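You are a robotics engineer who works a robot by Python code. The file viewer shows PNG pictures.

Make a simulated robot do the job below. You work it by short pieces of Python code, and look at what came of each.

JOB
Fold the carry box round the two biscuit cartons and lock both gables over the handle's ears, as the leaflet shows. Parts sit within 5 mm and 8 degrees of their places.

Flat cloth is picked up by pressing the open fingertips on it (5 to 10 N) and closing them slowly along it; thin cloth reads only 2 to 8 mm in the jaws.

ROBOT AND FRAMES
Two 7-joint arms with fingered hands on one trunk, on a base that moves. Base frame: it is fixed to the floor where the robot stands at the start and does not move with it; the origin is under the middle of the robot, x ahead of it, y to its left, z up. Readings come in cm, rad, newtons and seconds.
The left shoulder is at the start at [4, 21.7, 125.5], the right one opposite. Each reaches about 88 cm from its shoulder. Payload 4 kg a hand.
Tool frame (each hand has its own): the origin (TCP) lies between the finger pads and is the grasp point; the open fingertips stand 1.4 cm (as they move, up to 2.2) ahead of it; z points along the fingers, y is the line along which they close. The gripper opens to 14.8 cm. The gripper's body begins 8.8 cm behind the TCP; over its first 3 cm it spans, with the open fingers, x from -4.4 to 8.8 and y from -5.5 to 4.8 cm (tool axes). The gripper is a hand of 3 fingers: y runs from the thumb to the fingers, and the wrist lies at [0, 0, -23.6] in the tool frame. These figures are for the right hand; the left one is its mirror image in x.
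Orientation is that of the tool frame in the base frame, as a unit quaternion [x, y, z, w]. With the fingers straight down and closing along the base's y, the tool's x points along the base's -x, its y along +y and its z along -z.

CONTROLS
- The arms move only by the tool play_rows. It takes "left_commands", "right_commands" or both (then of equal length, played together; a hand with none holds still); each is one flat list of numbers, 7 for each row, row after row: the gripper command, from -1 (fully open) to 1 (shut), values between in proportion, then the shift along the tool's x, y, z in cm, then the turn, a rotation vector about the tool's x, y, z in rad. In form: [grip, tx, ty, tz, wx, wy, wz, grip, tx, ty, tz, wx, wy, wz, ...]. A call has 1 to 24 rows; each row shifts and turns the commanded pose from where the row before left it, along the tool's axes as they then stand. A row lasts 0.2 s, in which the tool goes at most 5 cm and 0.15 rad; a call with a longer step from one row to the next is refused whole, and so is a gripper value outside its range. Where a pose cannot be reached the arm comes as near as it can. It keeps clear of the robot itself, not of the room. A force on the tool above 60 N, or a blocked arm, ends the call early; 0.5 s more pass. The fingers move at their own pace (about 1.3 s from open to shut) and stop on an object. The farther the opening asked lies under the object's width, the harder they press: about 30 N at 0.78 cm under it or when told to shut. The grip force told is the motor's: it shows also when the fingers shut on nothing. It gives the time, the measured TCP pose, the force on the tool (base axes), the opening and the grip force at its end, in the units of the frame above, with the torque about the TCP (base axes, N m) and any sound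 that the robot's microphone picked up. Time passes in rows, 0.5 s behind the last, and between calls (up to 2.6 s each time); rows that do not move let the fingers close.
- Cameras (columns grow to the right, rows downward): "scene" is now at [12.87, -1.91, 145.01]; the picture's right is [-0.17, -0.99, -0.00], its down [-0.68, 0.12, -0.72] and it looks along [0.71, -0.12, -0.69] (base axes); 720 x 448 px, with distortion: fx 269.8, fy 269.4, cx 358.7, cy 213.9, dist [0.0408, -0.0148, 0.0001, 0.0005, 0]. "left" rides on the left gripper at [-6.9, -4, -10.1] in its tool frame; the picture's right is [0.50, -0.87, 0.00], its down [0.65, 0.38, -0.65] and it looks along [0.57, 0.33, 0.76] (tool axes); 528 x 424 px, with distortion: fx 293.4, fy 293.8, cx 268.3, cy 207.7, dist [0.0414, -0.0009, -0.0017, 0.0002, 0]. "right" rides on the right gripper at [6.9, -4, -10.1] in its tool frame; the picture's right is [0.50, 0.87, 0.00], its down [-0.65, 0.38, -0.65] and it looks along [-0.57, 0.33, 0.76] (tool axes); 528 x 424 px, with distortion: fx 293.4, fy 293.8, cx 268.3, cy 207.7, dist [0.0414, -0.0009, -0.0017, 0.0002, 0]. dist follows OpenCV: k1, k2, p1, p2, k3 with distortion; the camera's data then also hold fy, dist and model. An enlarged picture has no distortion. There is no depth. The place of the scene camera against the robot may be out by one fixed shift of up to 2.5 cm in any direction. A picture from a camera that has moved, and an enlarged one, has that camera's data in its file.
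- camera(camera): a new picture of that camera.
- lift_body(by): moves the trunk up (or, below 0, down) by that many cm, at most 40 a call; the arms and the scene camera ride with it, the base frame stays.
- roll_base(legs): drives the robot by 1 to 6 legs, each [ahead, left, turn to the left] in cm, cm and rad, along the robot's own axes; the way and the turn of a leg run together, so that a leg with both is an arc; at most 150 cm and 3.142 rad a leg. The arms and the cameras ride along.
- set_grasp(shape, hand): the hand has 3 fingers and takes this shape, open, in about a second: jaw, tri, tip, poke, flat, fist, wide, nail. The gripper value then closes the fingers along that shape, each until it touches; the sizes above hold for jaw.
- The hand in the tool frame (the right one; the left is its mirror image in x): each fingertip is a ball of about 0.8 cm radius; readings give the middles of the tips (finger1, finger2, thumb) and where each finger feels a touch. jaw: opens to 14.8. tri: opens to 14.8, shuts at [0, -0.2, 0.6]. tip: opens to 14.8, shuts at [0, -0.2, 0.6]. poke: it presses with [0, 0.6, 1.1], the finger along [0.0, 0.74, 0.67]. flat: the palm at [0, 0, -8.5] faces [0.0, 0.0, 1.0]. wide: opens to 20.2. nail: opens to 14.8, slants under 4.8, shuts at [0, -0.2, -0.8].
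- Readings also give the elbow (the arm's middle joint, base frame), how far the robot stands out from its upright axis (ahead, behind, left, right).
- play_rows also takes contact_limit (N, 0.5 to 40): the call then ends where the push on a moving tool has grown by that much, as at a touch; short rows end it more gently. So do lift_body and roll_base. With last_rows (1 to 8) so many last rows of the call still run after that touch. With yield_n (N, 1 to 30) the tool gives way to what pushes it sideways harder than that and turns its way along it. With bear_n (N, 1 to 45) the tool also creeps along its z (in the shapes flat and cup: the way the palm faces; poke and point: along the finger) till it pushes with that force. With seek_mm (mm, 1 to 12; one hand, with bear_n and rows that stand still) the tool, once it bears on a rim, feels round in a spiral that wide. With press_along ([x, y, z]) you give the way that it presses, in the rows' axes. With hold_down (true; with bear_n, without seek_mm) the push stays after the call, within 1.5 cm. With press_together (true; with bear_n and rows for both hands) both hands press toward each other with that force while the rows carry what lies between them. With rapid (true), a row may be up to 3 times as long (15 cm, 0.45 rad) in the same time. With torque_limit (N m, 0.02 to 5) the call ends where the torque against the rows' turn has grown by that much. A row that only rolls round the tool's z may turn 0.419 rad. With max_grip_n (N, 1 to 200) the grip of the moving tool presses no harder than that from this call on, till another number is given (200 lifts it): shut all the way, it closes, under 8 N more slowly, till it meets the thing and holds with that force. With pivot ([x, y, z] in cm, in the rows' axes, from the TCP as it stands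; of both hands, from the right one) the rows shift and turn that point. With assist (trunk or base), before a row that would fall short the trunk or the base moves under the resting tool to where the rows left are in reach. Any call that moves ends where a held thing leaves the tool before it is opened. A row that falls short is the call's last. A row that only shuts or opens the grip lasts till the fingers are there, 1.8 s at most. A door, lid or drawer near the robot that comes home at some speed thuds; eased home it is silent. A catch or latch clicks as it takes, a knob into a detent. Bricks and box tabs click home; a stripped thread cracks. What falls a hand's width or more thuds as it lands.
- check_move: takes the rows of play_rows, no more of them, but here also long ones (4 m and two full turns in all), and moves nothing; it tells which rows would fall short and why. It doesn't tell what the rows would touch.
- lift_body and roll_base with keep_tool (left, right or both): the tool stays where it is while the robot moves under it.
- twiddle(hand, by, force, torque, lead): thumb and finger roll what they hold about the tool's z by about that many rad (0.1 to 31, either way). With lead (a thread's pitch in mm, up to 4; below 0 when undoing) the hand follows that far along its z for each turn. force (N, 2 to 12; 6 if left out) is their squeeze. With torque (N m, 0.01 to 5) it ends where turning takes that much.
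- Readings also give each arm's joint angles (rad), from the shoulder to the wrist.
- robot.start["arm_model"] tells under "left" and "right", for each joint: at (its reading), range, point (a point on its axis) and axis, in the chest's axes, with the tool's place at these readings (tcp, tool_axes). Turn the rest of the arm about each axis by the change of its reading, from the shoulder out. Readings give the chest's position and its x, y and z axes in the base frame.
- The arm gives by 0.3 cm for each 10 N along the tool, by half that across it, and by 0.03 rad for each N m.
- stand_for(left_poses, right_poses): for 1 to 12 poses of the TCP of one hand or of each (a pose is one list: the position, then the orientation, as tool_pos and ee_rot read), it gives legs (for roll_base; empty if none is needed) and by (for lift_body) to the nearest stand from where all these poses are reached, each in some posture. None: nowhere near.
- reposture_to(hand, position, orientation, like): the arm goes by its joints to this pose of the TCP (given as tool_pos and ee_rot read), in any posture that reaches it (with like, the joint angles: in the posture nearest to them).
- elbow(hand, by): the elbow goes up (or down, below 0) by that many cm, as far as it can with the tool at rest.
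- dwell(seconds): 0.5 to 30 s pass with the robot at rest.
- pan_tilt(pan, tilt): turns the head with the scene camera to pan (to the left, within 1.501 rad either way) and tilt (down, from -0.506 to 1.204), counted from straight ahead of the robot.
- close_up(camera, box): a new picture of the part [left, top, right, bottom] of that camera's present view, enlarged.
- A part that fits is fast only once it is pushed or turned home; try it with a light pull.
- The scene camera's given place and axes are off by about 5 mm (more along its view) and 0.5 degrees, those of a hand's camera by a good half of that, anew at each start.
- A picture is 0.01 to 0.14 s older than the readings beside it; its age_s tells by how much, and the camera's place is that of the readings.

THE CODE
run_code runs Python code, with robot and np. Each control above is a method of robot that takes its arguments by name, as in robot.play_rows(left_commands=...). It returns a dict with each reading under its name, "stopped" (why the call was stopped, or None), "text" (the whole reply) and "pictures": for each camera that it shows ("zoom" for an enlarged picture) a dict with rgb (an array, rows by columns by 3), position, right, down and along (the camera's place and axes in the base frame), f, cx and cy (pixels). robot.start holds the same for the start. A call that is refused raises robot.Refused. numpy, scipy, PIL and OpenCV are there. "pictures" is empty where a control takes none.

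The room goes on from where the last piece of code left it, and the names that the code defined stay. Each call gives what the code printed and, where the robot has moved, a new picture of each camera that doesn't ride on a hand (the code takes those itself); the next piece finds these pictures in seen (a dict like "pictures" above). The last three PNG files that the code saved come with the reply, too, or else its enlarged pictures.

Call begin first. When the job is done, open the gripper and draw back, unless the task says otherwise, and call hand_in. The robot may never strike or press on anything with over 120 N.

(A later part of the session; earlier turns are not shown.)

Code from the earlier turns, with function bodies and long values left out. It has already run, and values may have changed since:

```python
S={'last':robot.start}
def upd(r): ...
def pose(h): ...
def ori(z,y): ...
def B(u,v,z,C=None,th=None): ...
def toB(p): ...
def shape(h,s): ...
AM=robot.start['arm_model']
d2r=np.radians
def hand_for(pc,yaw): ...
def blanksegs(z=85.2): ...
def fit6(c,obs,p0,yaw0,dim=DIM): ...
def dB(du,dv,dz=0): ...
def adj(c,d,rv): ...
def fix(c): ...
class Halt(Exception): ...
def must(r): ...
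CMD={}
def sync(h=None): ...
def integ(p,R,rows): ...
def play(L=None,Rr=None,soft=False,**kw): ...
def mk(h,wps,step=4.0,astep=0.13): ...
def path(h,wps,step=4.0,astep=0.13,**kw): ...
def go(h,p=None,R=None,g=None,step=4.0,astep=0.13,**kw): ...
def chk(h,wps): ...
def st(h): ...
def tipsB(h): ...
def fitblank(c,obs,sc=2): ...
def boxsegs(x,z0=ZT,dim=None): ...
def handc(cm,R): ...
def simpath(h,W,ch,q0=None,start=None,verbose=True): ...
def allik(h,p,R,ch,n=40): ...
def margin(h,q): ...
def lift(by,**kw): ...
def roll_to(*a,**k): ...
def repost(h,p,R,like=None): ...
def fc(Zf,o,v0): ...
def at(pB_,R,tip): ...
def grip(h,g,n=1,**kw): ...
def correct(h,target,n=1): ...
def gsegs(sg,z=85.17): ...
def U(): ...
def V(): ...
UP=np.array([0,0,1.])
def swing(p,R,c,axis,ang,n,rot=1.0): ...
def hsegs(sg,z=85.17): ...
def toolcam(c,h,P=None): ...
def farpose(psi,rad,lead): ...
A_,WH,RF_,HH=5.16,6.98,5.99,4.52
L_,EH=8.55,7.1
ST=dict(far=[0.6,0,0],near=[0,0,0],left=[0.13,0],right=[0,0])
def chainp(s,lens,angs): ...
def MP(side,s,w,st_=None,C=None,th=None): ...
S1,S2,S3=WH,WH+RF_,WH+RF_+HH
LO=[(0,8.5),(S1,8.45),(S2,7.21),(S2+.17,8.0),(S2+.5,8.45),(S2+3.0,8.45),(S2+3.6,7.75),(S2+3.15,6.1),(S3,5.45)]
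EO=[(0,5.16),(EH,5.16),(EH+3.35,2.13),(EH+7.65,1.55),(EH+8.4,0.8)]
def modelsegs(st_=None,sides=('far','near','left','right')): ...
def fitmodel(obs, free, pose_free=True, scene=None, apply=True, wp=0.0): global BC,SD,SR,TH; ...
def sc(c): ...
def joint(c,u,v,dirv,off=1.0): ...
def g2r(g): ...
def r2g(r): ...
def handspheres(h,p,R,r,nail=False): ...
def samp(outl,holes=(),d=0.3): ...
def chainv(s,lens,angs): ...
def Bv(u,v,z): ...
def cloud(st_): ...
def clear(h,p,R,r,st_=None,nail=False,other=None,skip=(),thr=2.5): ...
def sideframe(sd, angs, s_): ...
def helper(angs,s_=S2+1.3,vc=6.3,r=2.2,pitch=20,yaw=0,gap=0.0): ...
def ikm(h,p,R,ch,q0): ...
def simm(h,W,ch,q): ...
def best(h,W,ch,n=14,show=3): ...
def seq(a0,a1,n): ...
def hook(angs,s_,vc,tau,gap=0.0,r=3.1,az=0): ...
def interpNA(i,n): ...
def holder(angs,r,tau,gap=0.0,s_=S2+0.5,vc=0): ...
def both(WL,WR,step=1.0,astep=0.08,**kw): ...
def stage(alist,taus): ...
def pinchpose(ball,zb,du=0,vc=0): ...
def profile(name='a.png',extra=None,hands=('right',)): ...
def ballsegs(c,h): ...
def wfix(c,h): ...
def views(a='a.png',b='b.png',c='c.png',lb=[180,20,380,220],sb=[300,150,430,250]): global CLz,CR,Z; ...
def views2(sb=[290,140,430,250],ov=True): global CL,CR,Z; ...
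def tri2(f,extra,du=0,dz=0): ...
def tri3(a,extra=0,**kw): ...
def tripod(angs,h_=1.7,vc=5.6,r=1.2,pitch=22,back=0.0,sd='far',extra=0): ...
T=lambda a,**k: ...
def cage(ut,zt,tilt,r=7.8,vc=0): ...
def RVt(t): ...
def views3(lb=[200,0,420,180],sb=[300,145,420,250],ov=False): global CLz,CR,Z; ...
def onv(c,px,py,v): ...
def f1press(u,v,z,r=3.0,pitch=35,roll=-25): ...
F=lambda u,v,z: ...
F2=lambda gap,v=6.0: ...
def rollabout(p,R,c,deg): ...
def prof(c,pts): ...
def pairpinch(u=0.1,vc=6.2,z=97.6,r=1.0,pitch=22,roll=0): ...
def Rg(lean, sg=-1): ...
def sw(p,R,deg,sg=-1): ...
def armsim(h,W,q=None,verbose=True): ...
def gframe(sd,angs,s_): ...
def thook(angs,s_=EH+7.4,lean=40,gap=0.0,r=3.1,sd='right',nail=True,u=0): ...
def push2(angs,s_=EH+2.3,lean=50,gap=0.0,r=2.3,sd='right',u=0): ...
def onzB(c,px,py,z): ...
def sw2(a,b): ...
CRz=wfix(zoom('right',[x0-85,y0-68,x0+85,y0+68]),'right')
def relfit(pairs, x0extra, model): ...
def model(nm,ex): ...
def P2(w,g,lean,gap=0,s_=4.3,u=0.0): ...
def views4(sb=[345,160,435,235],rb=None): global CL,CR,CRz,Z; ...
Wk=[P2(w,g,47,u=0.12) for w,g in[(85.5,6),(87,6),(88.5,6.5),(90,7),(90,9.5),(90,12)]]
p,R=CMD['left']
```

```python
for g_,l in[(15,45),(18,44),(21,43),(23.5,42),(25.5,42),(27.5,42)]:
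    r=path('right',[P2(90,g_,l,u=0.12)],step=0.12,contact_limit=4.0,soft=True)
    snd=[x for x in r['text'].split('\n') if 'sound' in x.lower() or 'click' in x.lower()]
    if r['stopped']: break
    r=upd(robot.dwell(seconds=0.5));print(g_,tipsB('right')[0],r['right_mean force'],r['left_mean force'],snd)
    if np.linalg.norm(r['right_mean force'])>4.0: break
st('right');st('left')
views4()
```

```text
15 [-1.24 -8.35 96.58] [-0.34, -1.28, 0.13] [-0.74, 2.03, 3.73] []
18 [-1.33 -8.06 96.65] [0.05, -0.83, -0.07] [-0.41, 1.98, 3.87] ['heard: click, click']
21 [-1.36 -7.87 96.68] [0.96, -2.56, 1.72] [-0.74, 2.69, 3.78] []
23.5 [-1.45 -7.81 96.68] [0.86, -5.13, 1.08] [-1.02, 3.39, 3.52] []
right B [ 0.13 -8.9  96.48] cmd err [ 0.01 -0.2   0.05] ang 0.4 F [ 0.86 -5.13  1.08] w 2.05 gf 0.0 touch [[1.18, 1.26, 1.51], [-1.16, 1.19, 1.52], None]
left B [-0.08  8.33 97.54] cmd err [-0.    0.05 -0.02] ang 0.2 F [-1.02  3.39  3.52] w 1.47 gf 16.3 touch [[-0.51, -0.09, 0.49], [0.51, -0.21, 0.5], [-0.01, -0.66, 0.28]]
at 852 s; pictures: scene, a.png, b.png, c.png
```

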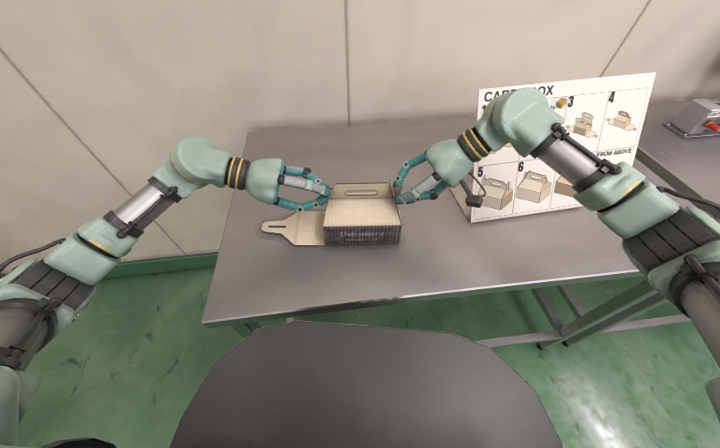

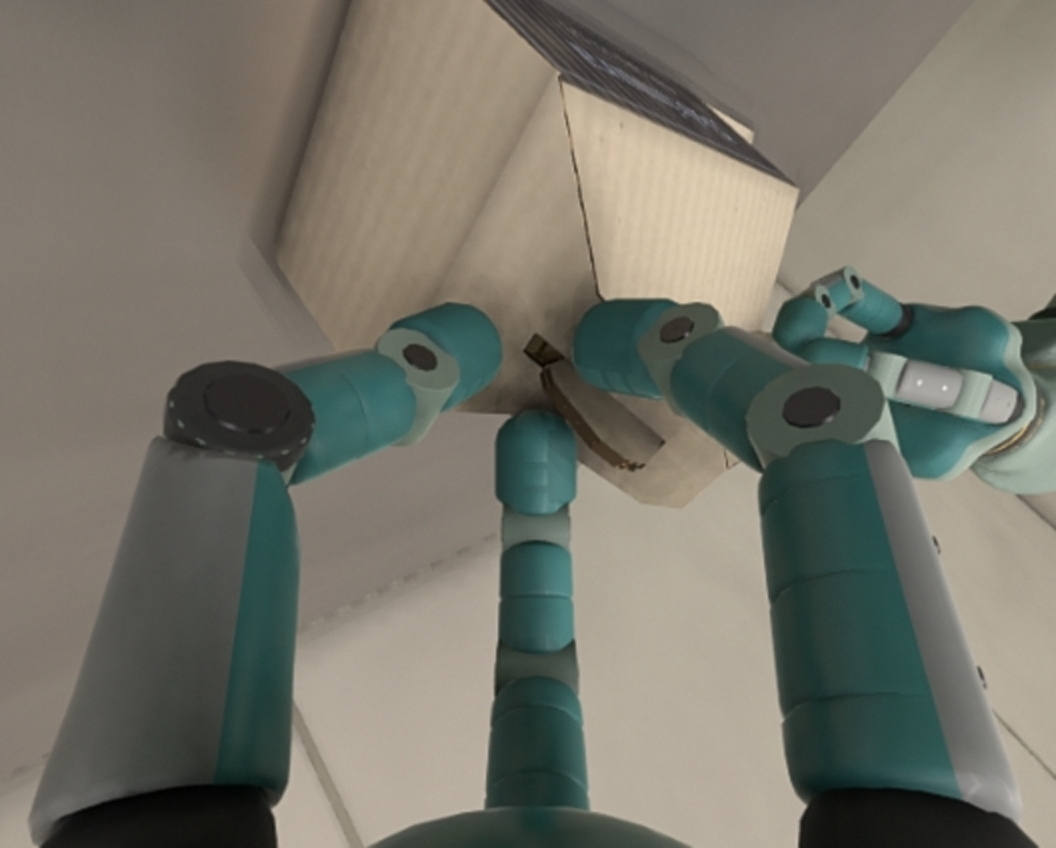

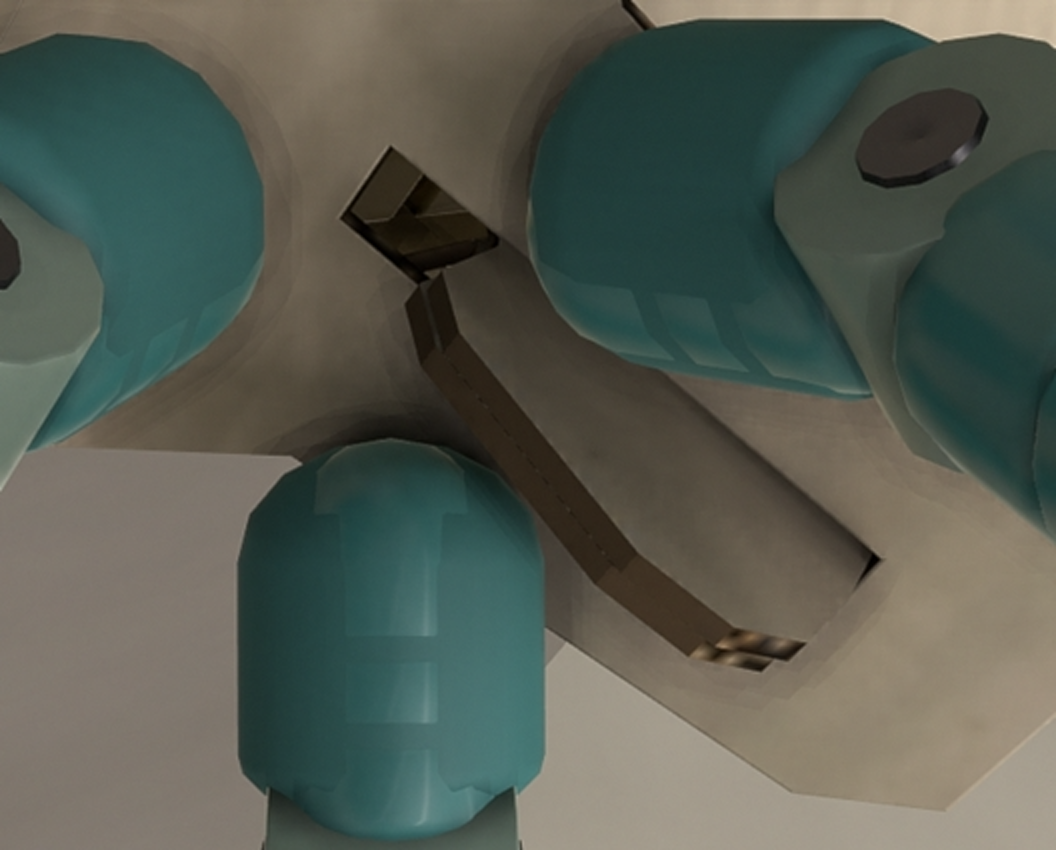

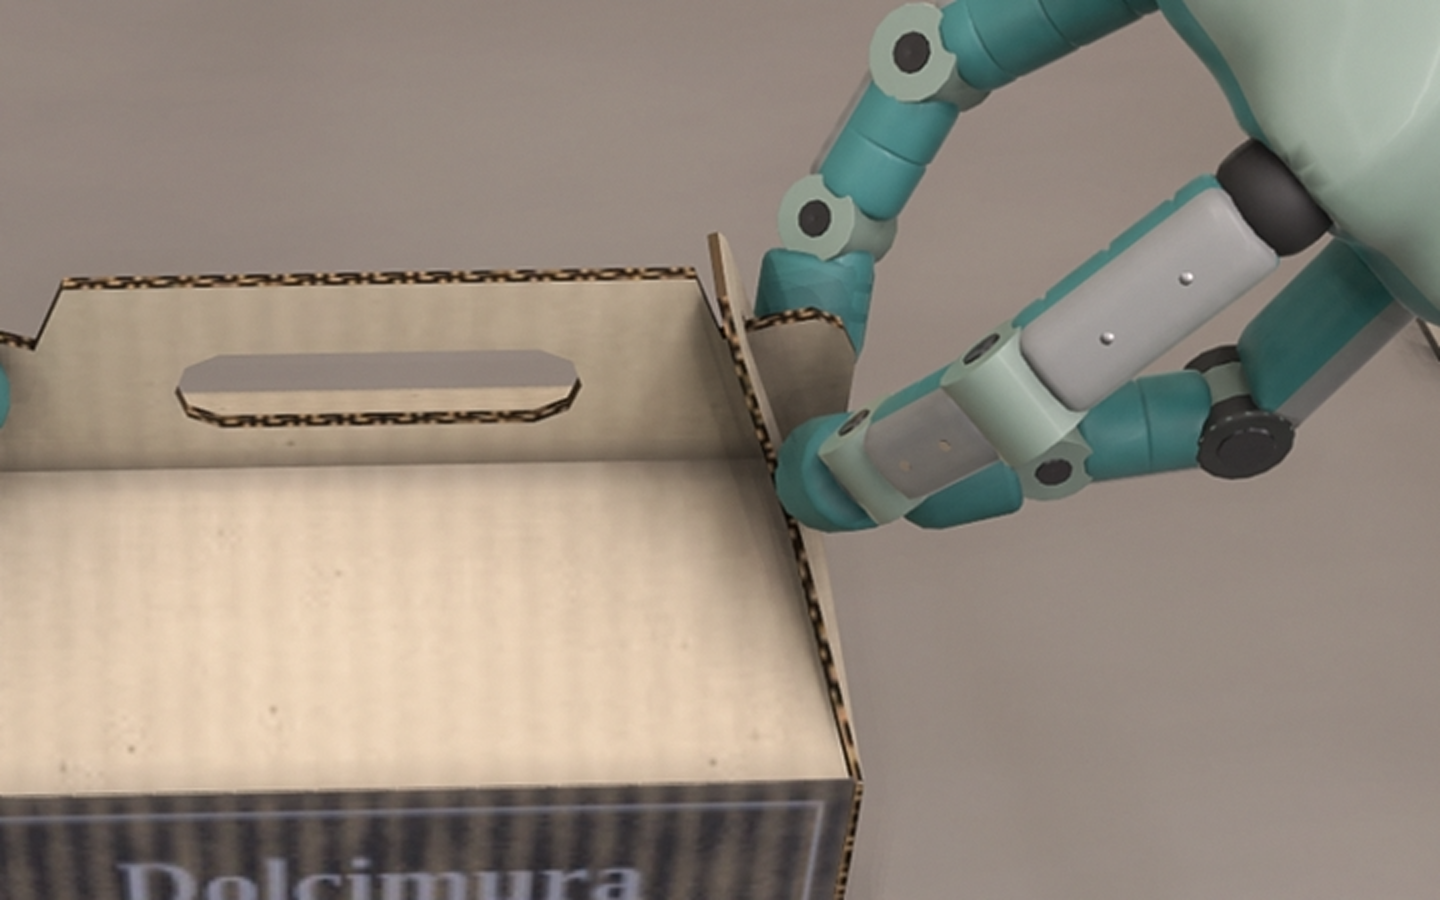

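```python
import inspect
ST['right']=[d2r(90),d2r(22)]
r=path('right',[P2(90,22,42,gap=1.0,u=0.12),P2(90,22,42,gap=4,u=0.12)],step=0.7)
print(r['text'][:300]);st('right');st('left')
views4()
```

```text
time_s: 854.2
left_tool_pos: [66.63, -5.2, 97.54]
left_ee_rot: [-0.553, 0.618, -0.404, -0.386]
left_wrist_force: [-0.5, 1.8, 3.2]
left_moment: [-0.02, 0.0, -0.04]
left_grip_width: 1.48
left_grip_force: 15.8
left_shape: jaw
left_fingertips: [[-0.57, 0.36, 0.36], [0.63, 0.25, 0.21], [0.01, -1.24, 0.39
right B [  0.01 -12.5   97.86] cmd err [-0.11  0.02 -0.09] ang 0.4 F [-0.1  0.4 -0.1] w 2.15 gf 0.0 touch None
left B [-0.08  8.32 97.54] cmd err [-0.    0.04 -0.02] ang 0.1 F [-0.5  1.8  3.2] w 1.48 gf 15.8 touch [[-0.53, -0.13, 0.51], [0.48, -0.25, 0.56], [-0.03, -0.71, 0.26]]
at 854 s; pictures: scene, a.png, b.png, c.png
```

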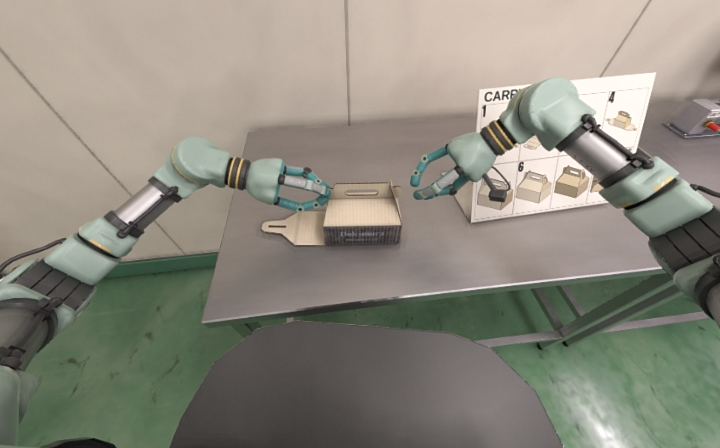

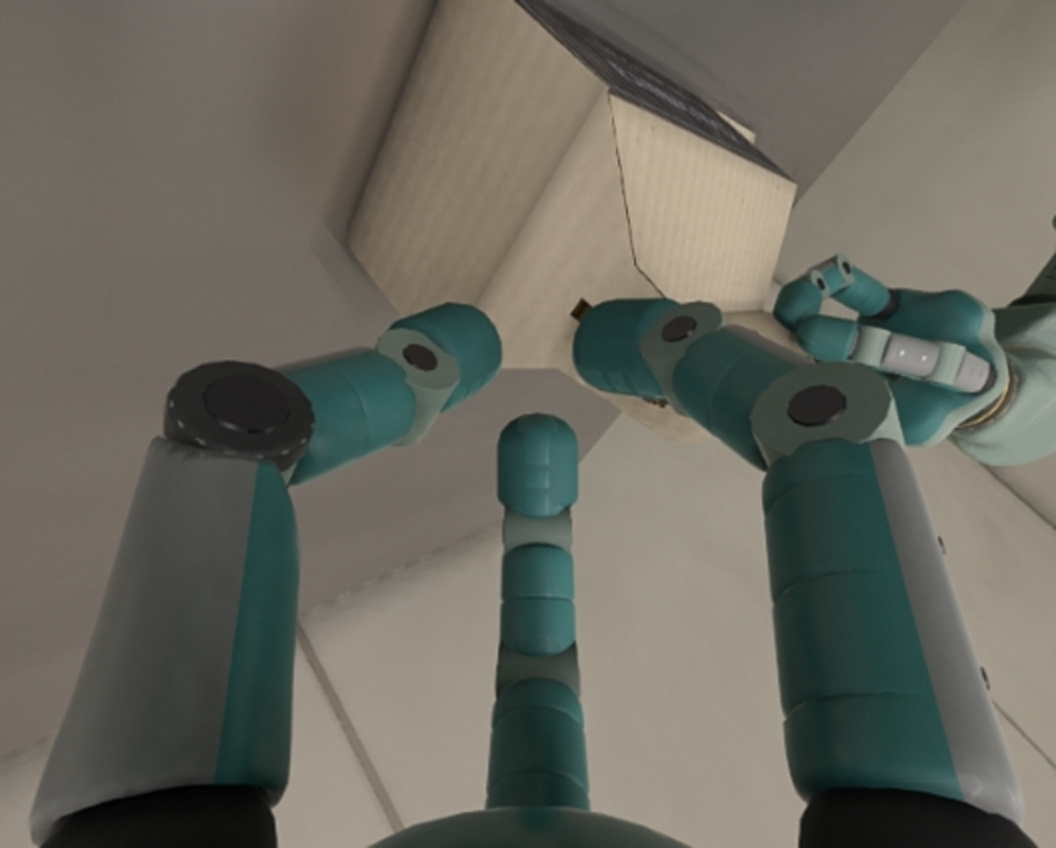

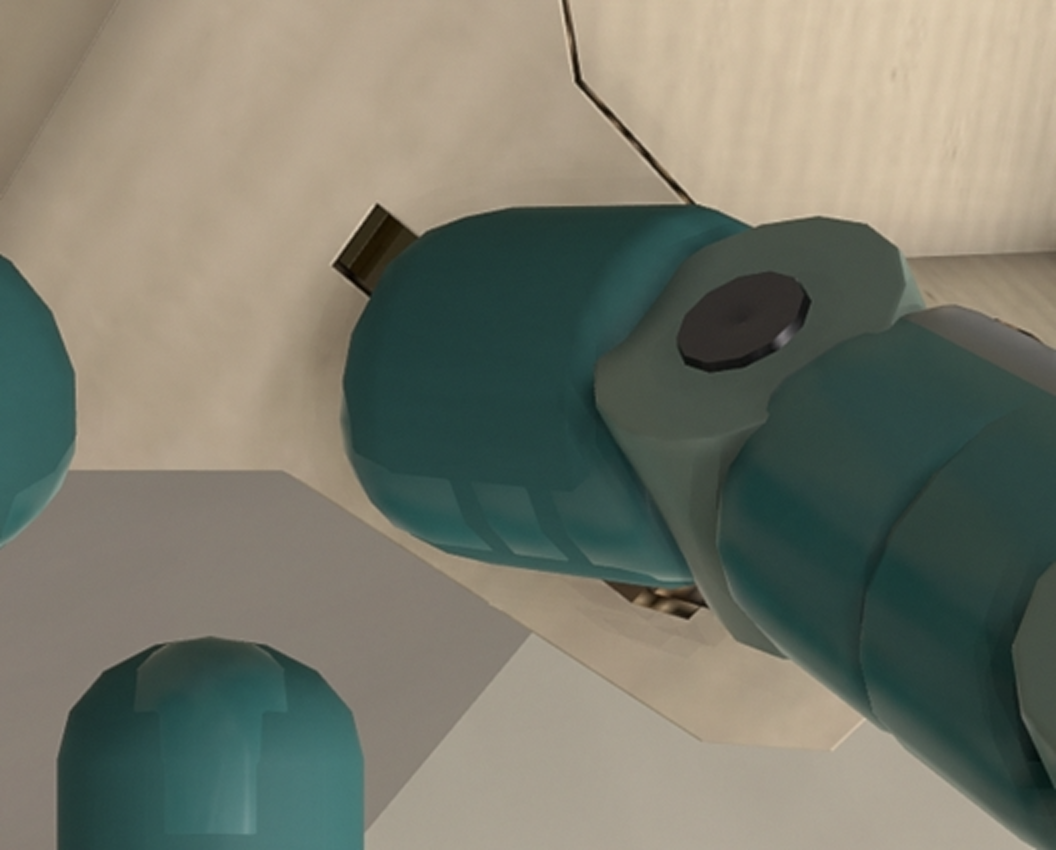

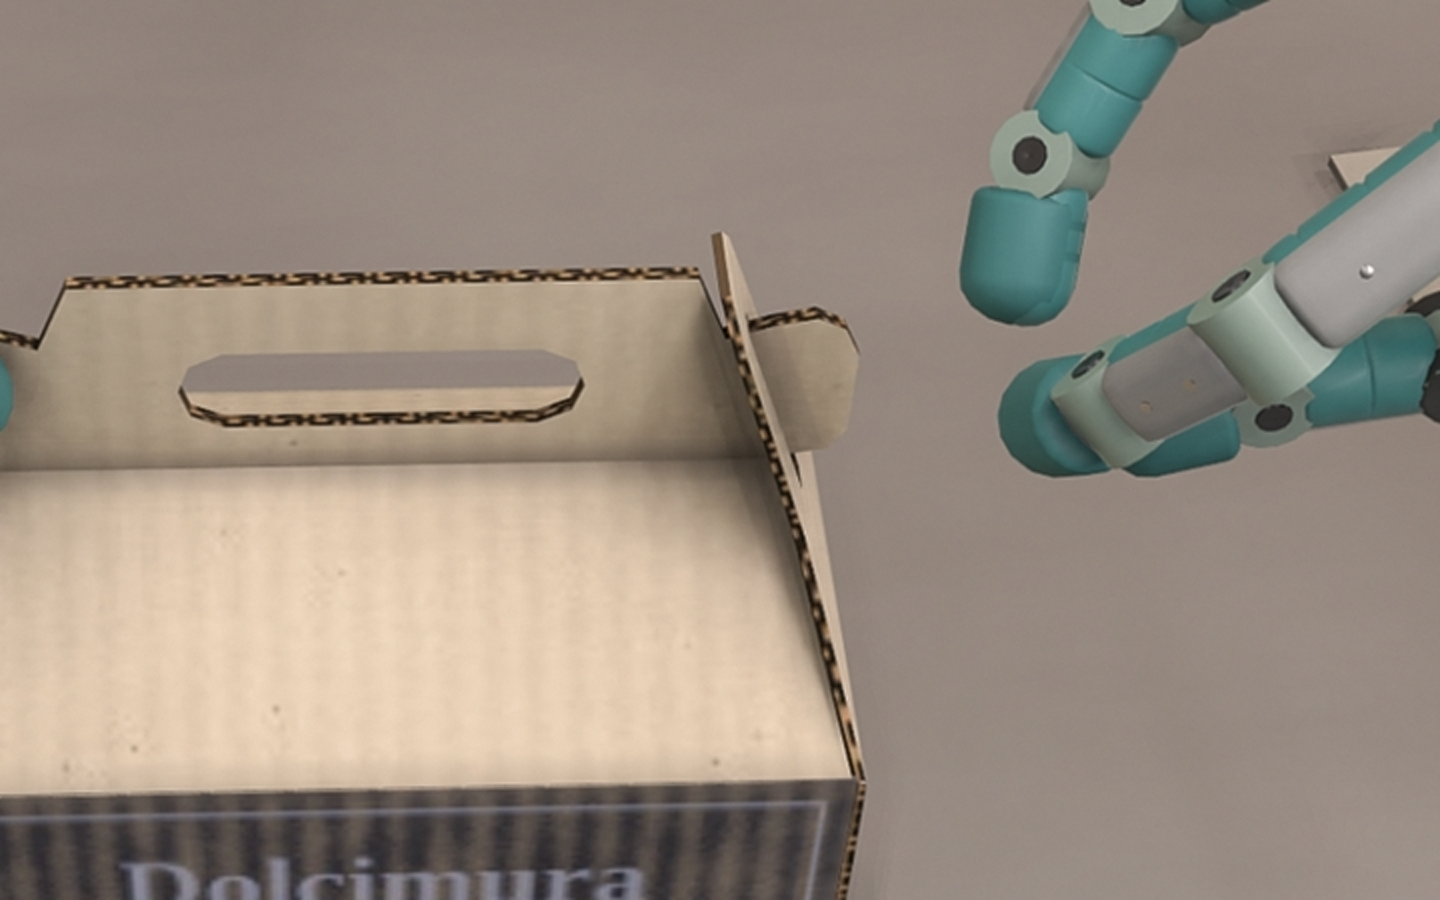

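```python
print('handle top',toB(MP('near',S2+HH,0)),'crease',toB(MP('near',S2,0)),LO,EO)
def barpinch(u=0.15,vc=0.0,z=99.0,r=0.9,t=40,ys=-1):
    R=ori(-UP*np.cos(d2r(t))+V()*np.sin(d2r(t)),U()*ys)
    return B(u,vc,z)-R.apply([0,-r/4,0.6]),R
print(S['last']['right_joint angles'],AM['right']['range'])
print(S['last']['left_joint angles'],AM['left']['range'])
oL=('left',*CMD['left'],1.0)
for t in(30,40,50):
  for ys in(-1,1):
    for vc in(0.5,):
        p,R=barpinch(vc=vc,t=t,ys=ys,r=2.0)
        print(t,ys,vc,clear('right',p,R,2.0,other=oL))
for ys in(-1,1):
    p,R=barpinch(t=40,ys=ys,vc=0.5)
    up=p-R.apply([0,0,5])
    print(ys);armsim('right',[(CMD['right'][0]+UP*8,CMD['right'][1]),(up+UP*3,R),(p,R)])
# left swing clearances
p0=B(0.2,21.7,86.0);R0=Rg(0,1)
for t in(30,40,50):
  oR=('right',*barpinch(t=t,vc=0.5),1.0)
  for a in (20,35,42):
    pp,_=sw(p0,R0,a+7,1);_,RR=sw(p0,R0,a,1)
    st_=dict(ST);st_['left']=[d2r(a+7),0]
    print(t,a,toB(pp),clear('left',pp,RR,0.8,st_,nail=True,other=oR))
```

```text
handle top [-0.1   0.   99.96] crease [-0.1   0.   95.44] [(0, 8.5), (6.98, 8.45), (12.97, 7.21), (13.14, 8.0), (13.47, 8.45), (15.97, 8.45), (16.57, 7.75), (16.12, 6.1), (17.490000000000002, 5.45)] [(0, 5.16), (7.1, 5.16), (10.45, 2.13), (14.75, 1.55), (15.5, 0.8)]
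[1.129, 0.639, -0.993, 1.518, 2.288, -1.662, -0.438] [[-1.15192, 2.96706], [-0.40143, 2.56563], [-2.56563, 2.56563], [0.03491, 2.51327], [-2.86234, 2.86234], [-2.86234, 2.86234], [-3.00197, 3.00197]]
[0.693, 0.768, -0.668, 1.705, -1.541, 1.234, 0.14] [[-1.15192, 2.96706], [-0.40143, 2.56563], [-2.56563, 2.56563], [0.03491, 2.51327], [-2.86234, 2.86234], [-2.86234, 2.86234], [-3.00197, 3.00197]]
30 -1 0.5 {'far': ('f2tip', 0.6), 'near': ('f2tip', 0.4), 'right': ('f1L1', 0.6), 'hand': ('f2tip', 'f2tip', 4.1)}
30 1 0.5 {'far': ('thtip', 0.6), 'near': ('thtip', 0.4), 'right': ('f2L1', 0.8)}
40 -1 0.5 {'far': ('f2tip', 0.6), 'near': ('f2tip', 0.4), 'right': ('f1L1', 0.0), 'hand': ('f2tip', 'f2tip', 4.4)}
40 1 0.5 {'far': ('thtip', 0.6), 'near': ('thtip', 0.4), 'right': ('f2L1', 0.3)}
50 -1 0.5 {'far': ('f2tip', 0.6), 'near': ('f2tip', 0.4), 'right': ('f1L1', -0.2)}
50 1 0.5 {'far': ('thtip', 0.6), 'near': ('thtip', 0.4), 'right': ('f2L1', 0.1)}
-1
[ 1.3   0.64 -1.02  1.5   2.43 -1.76 -0.32] 0.0 elb [-22.78 -41.55 114.45] wr [  0.11 -28.29 123.45] leaf 12.7
[ 1.17  0.35 -0.75  1.55  2.24 -2.02 -1.53] 0.0 elb [-18.79 -32.71 109.45] wr [ -0.07 -18.26 124.33] leaf 14.7
[ 1.02  0.27 -0.74  1.54  2.05 -1.96 -1.61] 0.0 elb [-19.88 -29.83 104.48] wr [ -0.07 -15.04 117.5 ] leaf 14.4
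1
[ 1.3   0.64 -1.02  1.5   2.43 -1.76 -0.32] 0.0 elb [-22.78 -41.55 114.45] wr [  0.11 -28.29 123.45] leaf 12.7
[ 1.55  0.52 -1.44  1.53  2.39 -1.36  1.21] 0.0 elb [-19.31 -37.81 121.05] wr [  0.37 -18.24 124.34] leaf 14.9
[ 1.43  0.46 -1.47  1.52  2.24 -1.24  1.17] 0.0 elb [-18.4  -35.72 116.88] wr [  0.37 -15.03 117.51] leaf 14.1
30 20 [ 0.2  19.88 91.88] {'left': ('thtip', 0.7)}
30 35 [ 0.2  17.75 94.58] {'far': ('body', 2.4), 'near': ('body', 2.3), 'left': ('thtip', 0.7), 'hand': ('wrist', 'body', 0.2)}
30 42 [ 0.2  16.54 95.63] {'far': ('body', 1.7), 'near': ('body', 1.7), 'left': ('thtip', 0.7), 'hand': ('wrist', 'body', -3.1)}
40 20 [ 0.2  19.88 91.88] {'left': ('thtip', 0.7)}
40 35 [ 0.2  17.75 94.58] {'far': ('body', 2.4), 'near': ('body', 2.3), 'left': ('thtip', 0.7), 'hand': ('wrist', 'body', 2.3)}
40 42 [ 0.2  16.54 95.63] {'far': ('body', 1.7), 'near': ('body', 1.7), 'left': ('thtip', 0.7), 'hand': ('wrist', 'body', -1.1)}
50 20 [ 0.2  19.88 91.88] {'left': ('thtip', 0.7)}
50 35 [ 0.2  17.75 94.58] {'far': ('body', 2.4), 'near': ('body', 2.3), 'left': ('thtip', 0.7), 'hand': ('wrist', 'f2L1', 3.6)}
50 42 [ 0.2  16.54 95.63] {'far': ('body', 1.7), 'near': ('body', 1.7), 'left': ('thtip', 0.7), 'hand': ('wrist', 'body', 1.0)}
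at 854 s; pictures: none, as the robot has not moved
```

```python
path('right',[P2(90,22,42,gap=0.5,u=0.12)],step=1.0)
# take the load off the left pinch, then open it
p,R=CMD['left']
go('left',p+UP*0.1+V()*0.1,R,step=0.1)
grip('left',r2g(1.4),3);grip('left',r2g(1.9),3);st('left')
p,R=CMD['left']
r=go('left',p-R.apply([0,0,5]),R,step=0.8,contact_limit=3,soft=True)
st('left');st('right')
views2(sb=[250,160,430,272])
```

```text
left B [ 0.01  8.28 97.38] cmd err [ 0.09 -0.1  -0.28] ang 0.2 F [-0.12  0.    0.61] w 2.39 gf 0.1 touch None
left B [-0.2  13.   99.38] cmd err [-0.07 -0.02 -0.15] ang 0.2 F [ 0.2 -0.2 -0.2] w 2.43 gf 0.1 touch None
right B [ 0.09 -9.26 96.56] cmd err [-0.03  0.01 -0.08] ang 0.5 F [-1.   0.2  0.8] w 2.15 gf 0.0 touch None
at 861 s; pictures: scene, a.png, b.png, c.png
```

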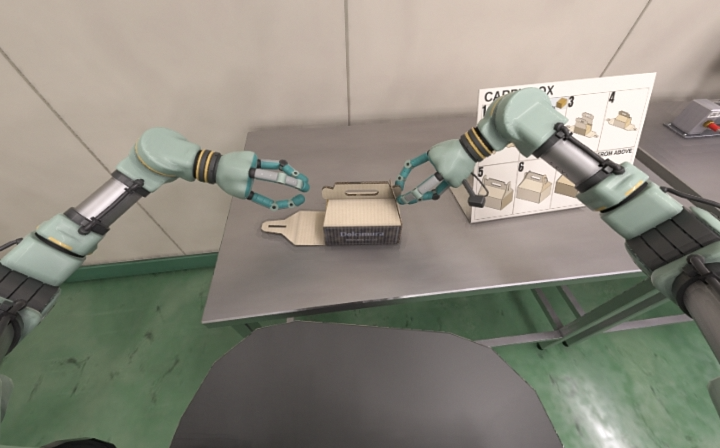

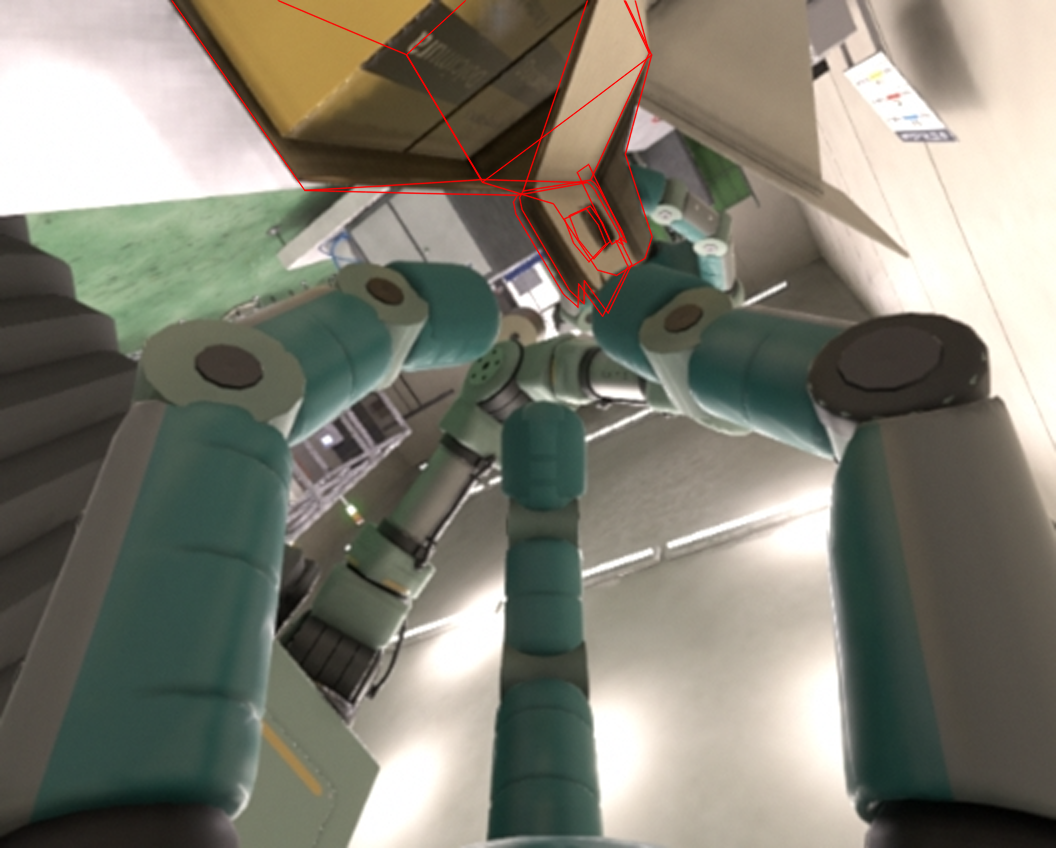

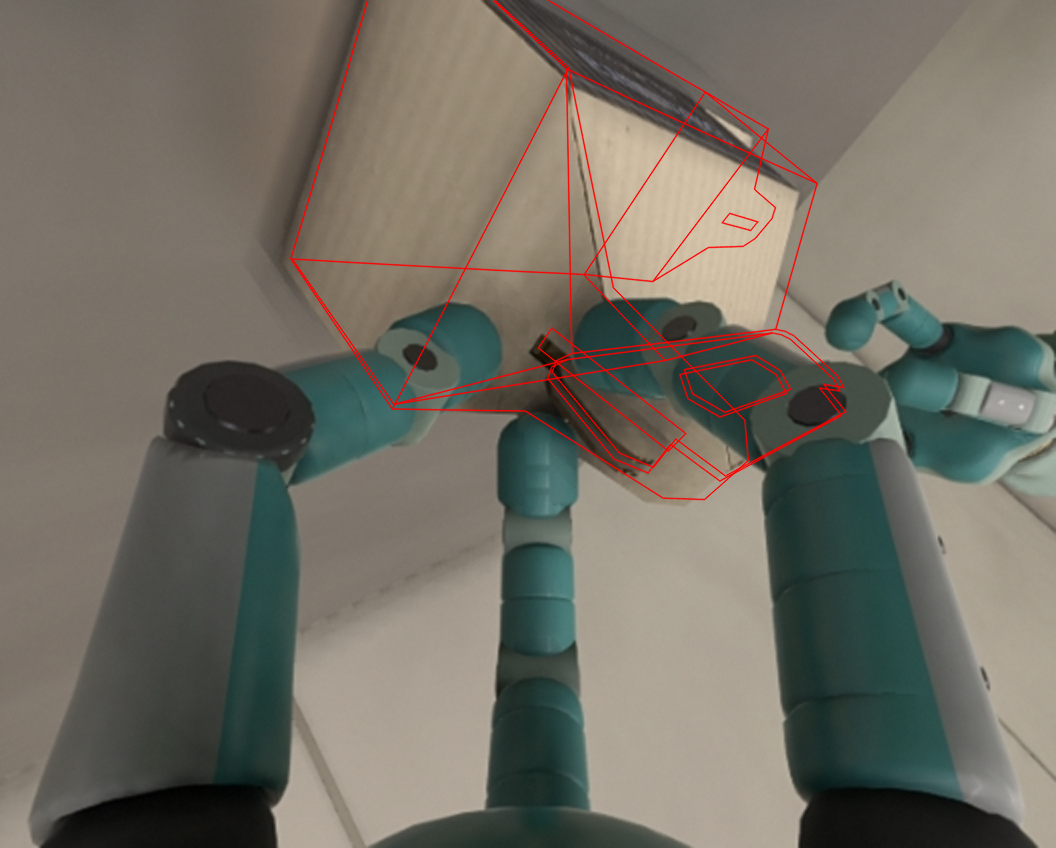

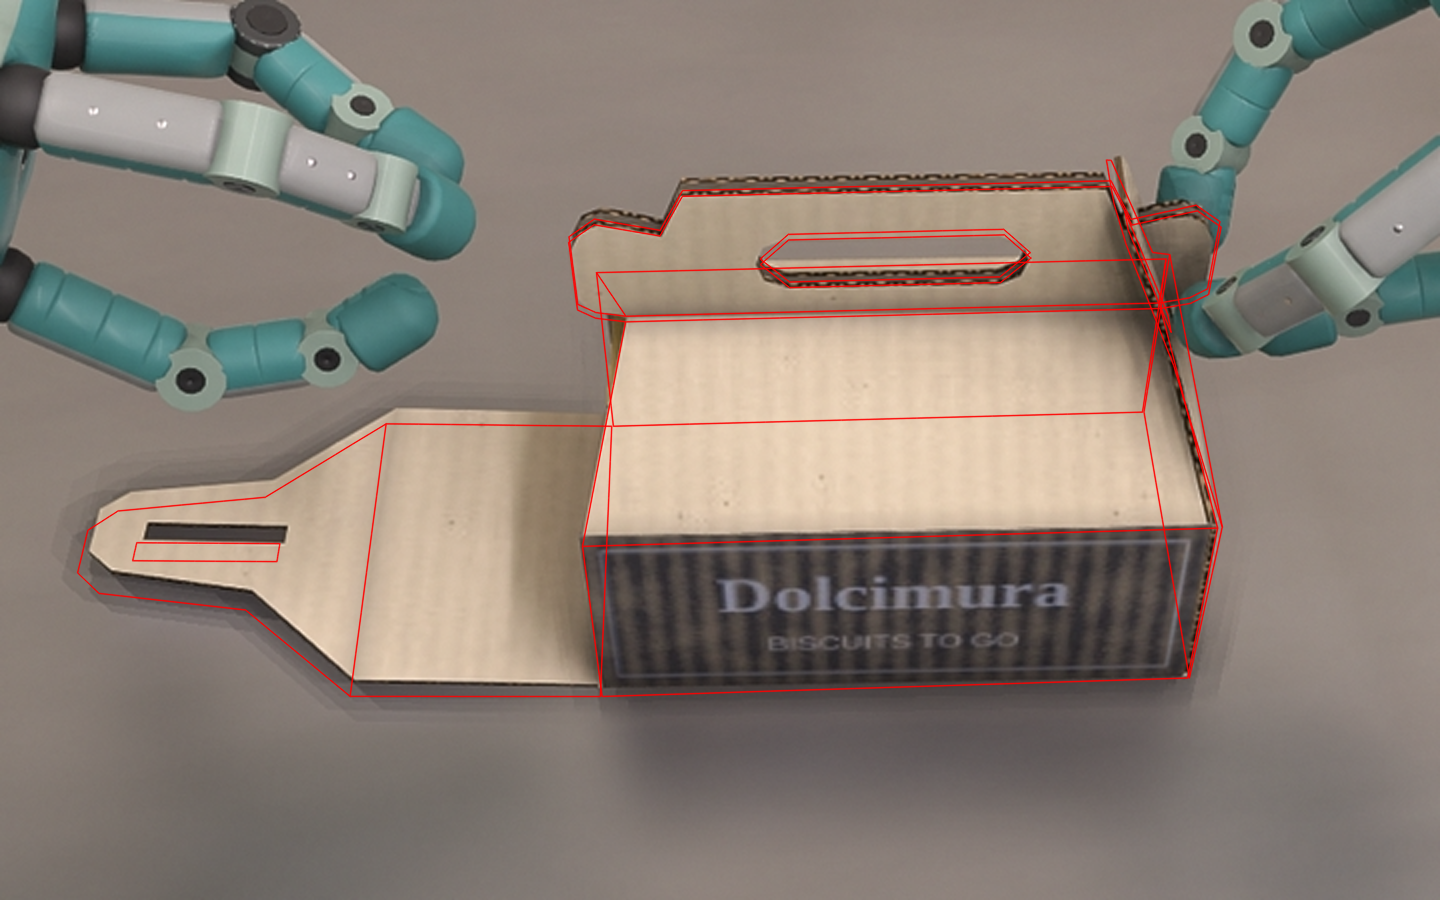

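```python
R0=Rg(0,1);p0=B(0.6,21.7,85.3)
W=[(CMD['left'][0]+V()*4+UP*3,CMD['left'][1]),(B(0.6,21.7,100),R0),(p0,R0)]
for a in(15,30,42):
    pp,_=sw(p0,R0,a,1);_,RR=sw(p0,R0,a*35/42,1);W.append((pp,RR))
W+=[(B(0.6,28,96),Rg(20,1)),thook([d2r(20),0],s_=17,sd='left'),thook([d2r(50),d2r(3)],s_=15,sd='left'),thook([d2r(78),d2r(9)],s_=14.1,sd='left'),
    push2([d2r(47),0],s_=EH+4.3,lean=68,r=1.7,sd='left'),push2([d2r(84),d2r(6)],s_=EH+4.3,lean=47,r=1.7,sd='left'),push2([d2r(90),d2r(23)],s_=EH+4.3,lean=42,r=1.7,sd='left')]
armsim('left',W)
for w in W: print(toB(w[0]))
chk('left',W[:3]);chk('left',W)
```

```text
[ 0.72  0.93 -0.59  1.66 -1.41  1.4   0.  ] 0.0 elb [-25.08  50.62 105.54] wr [ -0.41  38.87 111.35] leaf 58.0
[ 1.4   0.76 -1.23  1.76 -2.48  2.28  1.83] 0.0 elb [-14.75  44.16 117.21] wr [  0.59  21.7  123.57] leaf 45.0
[ 1.08  0.73 -1.21  1.69 -2.59  2.    1.91] 0.0 elb [-16.86  43.51 108.3 ] wr [  0.59  21.7  108.87] leaf 43.0
[ 1.27  0.64 -1.41  1.69 -2.69  2.22  1.92] 0.0 elb [-13.51  40.22 112.35] wr [  0.59  16.11 111.71] leaf 38.0
[ 1.44  0.5  -1.62  1.63 -2.74  2.4   1.91] 0.0 elb [-10.67  35.25 116.55] wr [  0.59   9.9  113.22] leaf 32.3
[ 1.54  0.35 -1.79  1.54 -2.75  2.52  1.87] 0.0 elb [ -9.21  30.12 119.59] wr [  0.59   4.7  113.37] leaf 27.7
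[ 1.09  1.   -0.95  1.7  -2.15  1.91  1.69] 0.0 elb [-22.09  51.39 112.57] wr [  0.59  36.06 118.15] leaf 33.4
[ 0.77  0.94 -0.73  1.65 -1.9   1.6   1.67] 0.0 elb [-24.35  50.36 106.06] wr [ -0.01  37.09 109.56] leaf 58.0
[ 0.92  0.84 -0.75  1.76 -1.98  1.69  1.89] 0.0 elb [-20.66  47.64 107.29] wr [ -0.01  30.85 115.79] leaf 52.6
[ 1.02  0.69 -0.8   1.79 -2.08  1.71  2.07] 0.0 elb [-16.87  42.9  107.43] wr [ -0.01  23.55 118.47] leaf 45.9
[ 0.52  0.78 -0.44  1.48 -1.58  1.54  1.39] 0.0 elb [-26.85  47.28  99.34] wr [ -0.01  39.71 101.14] leaf 49.7
[ 0.81  0.74 -0.66  1.75 -2.    1.62  1.91] 0.0 elb [-20.74  44.83 103.3 ] wr [ -0.01  28.45 112.37] leaf 50.0
[ 0.89  0.68 -0.74  1.77 -2.1   1.67  2.  ] 0.0 elb [-18.66  42.87 104.19] wr [ -0.01  24.5  113.95] leaf 46.3
[ -0.14  17.02 102.53]
[  0.6  21.7 100. ]
[ 0.6 21.7 85.3]
[ 0.6  21.21 88.7 ]
[ 0.6  19.86 91.85]
[ 0.6  18.22 94.06]
[ 0.6 28.  96. ]
[-0.   21.94 91.5 ]
[-0.   15.7  97.74]
[ -0.     8.4  100.42]
[-0.   17.86 92.31]
[-0.   11.21 96.3 ]
[-0.    8.73 96.44]
every row is in reach
every row is in reach
at 861 s; pictures: scene
```

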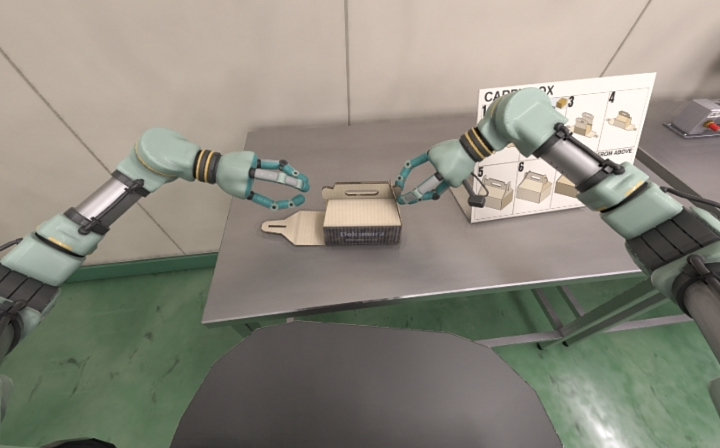

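```python
path('left',[(CMD['left'][0]+V()*5+UP*3,CMD['left'][1]),(B(0.6,22.5,100),R0)],step=3,astep=0.12)
shape('left','nail')
go('left',B(0.6,22.5,95),R0,step=2)
upd(robot.dwell(seconds=0.5));st('left');st('right')
views2(sb=[250,160,430,272])
```

```text
left B [ 0.62 22.57 94.59] cmd err [ 0.02  0.07 -0.41] ang 0.1 F [ 0.15 -0.13  0.1 ] w 14.79 gf 0.1 touch None
right B [ 0.08 -9.29 96.56] cmd err [-0.04 -0.02 -0.08] ang 0.4 F [ 0.05  0.28 -0.37] w 2.15 gf 0.2 touch None
at 869 s; pictures: scene, a.png, b.png, c.png
```

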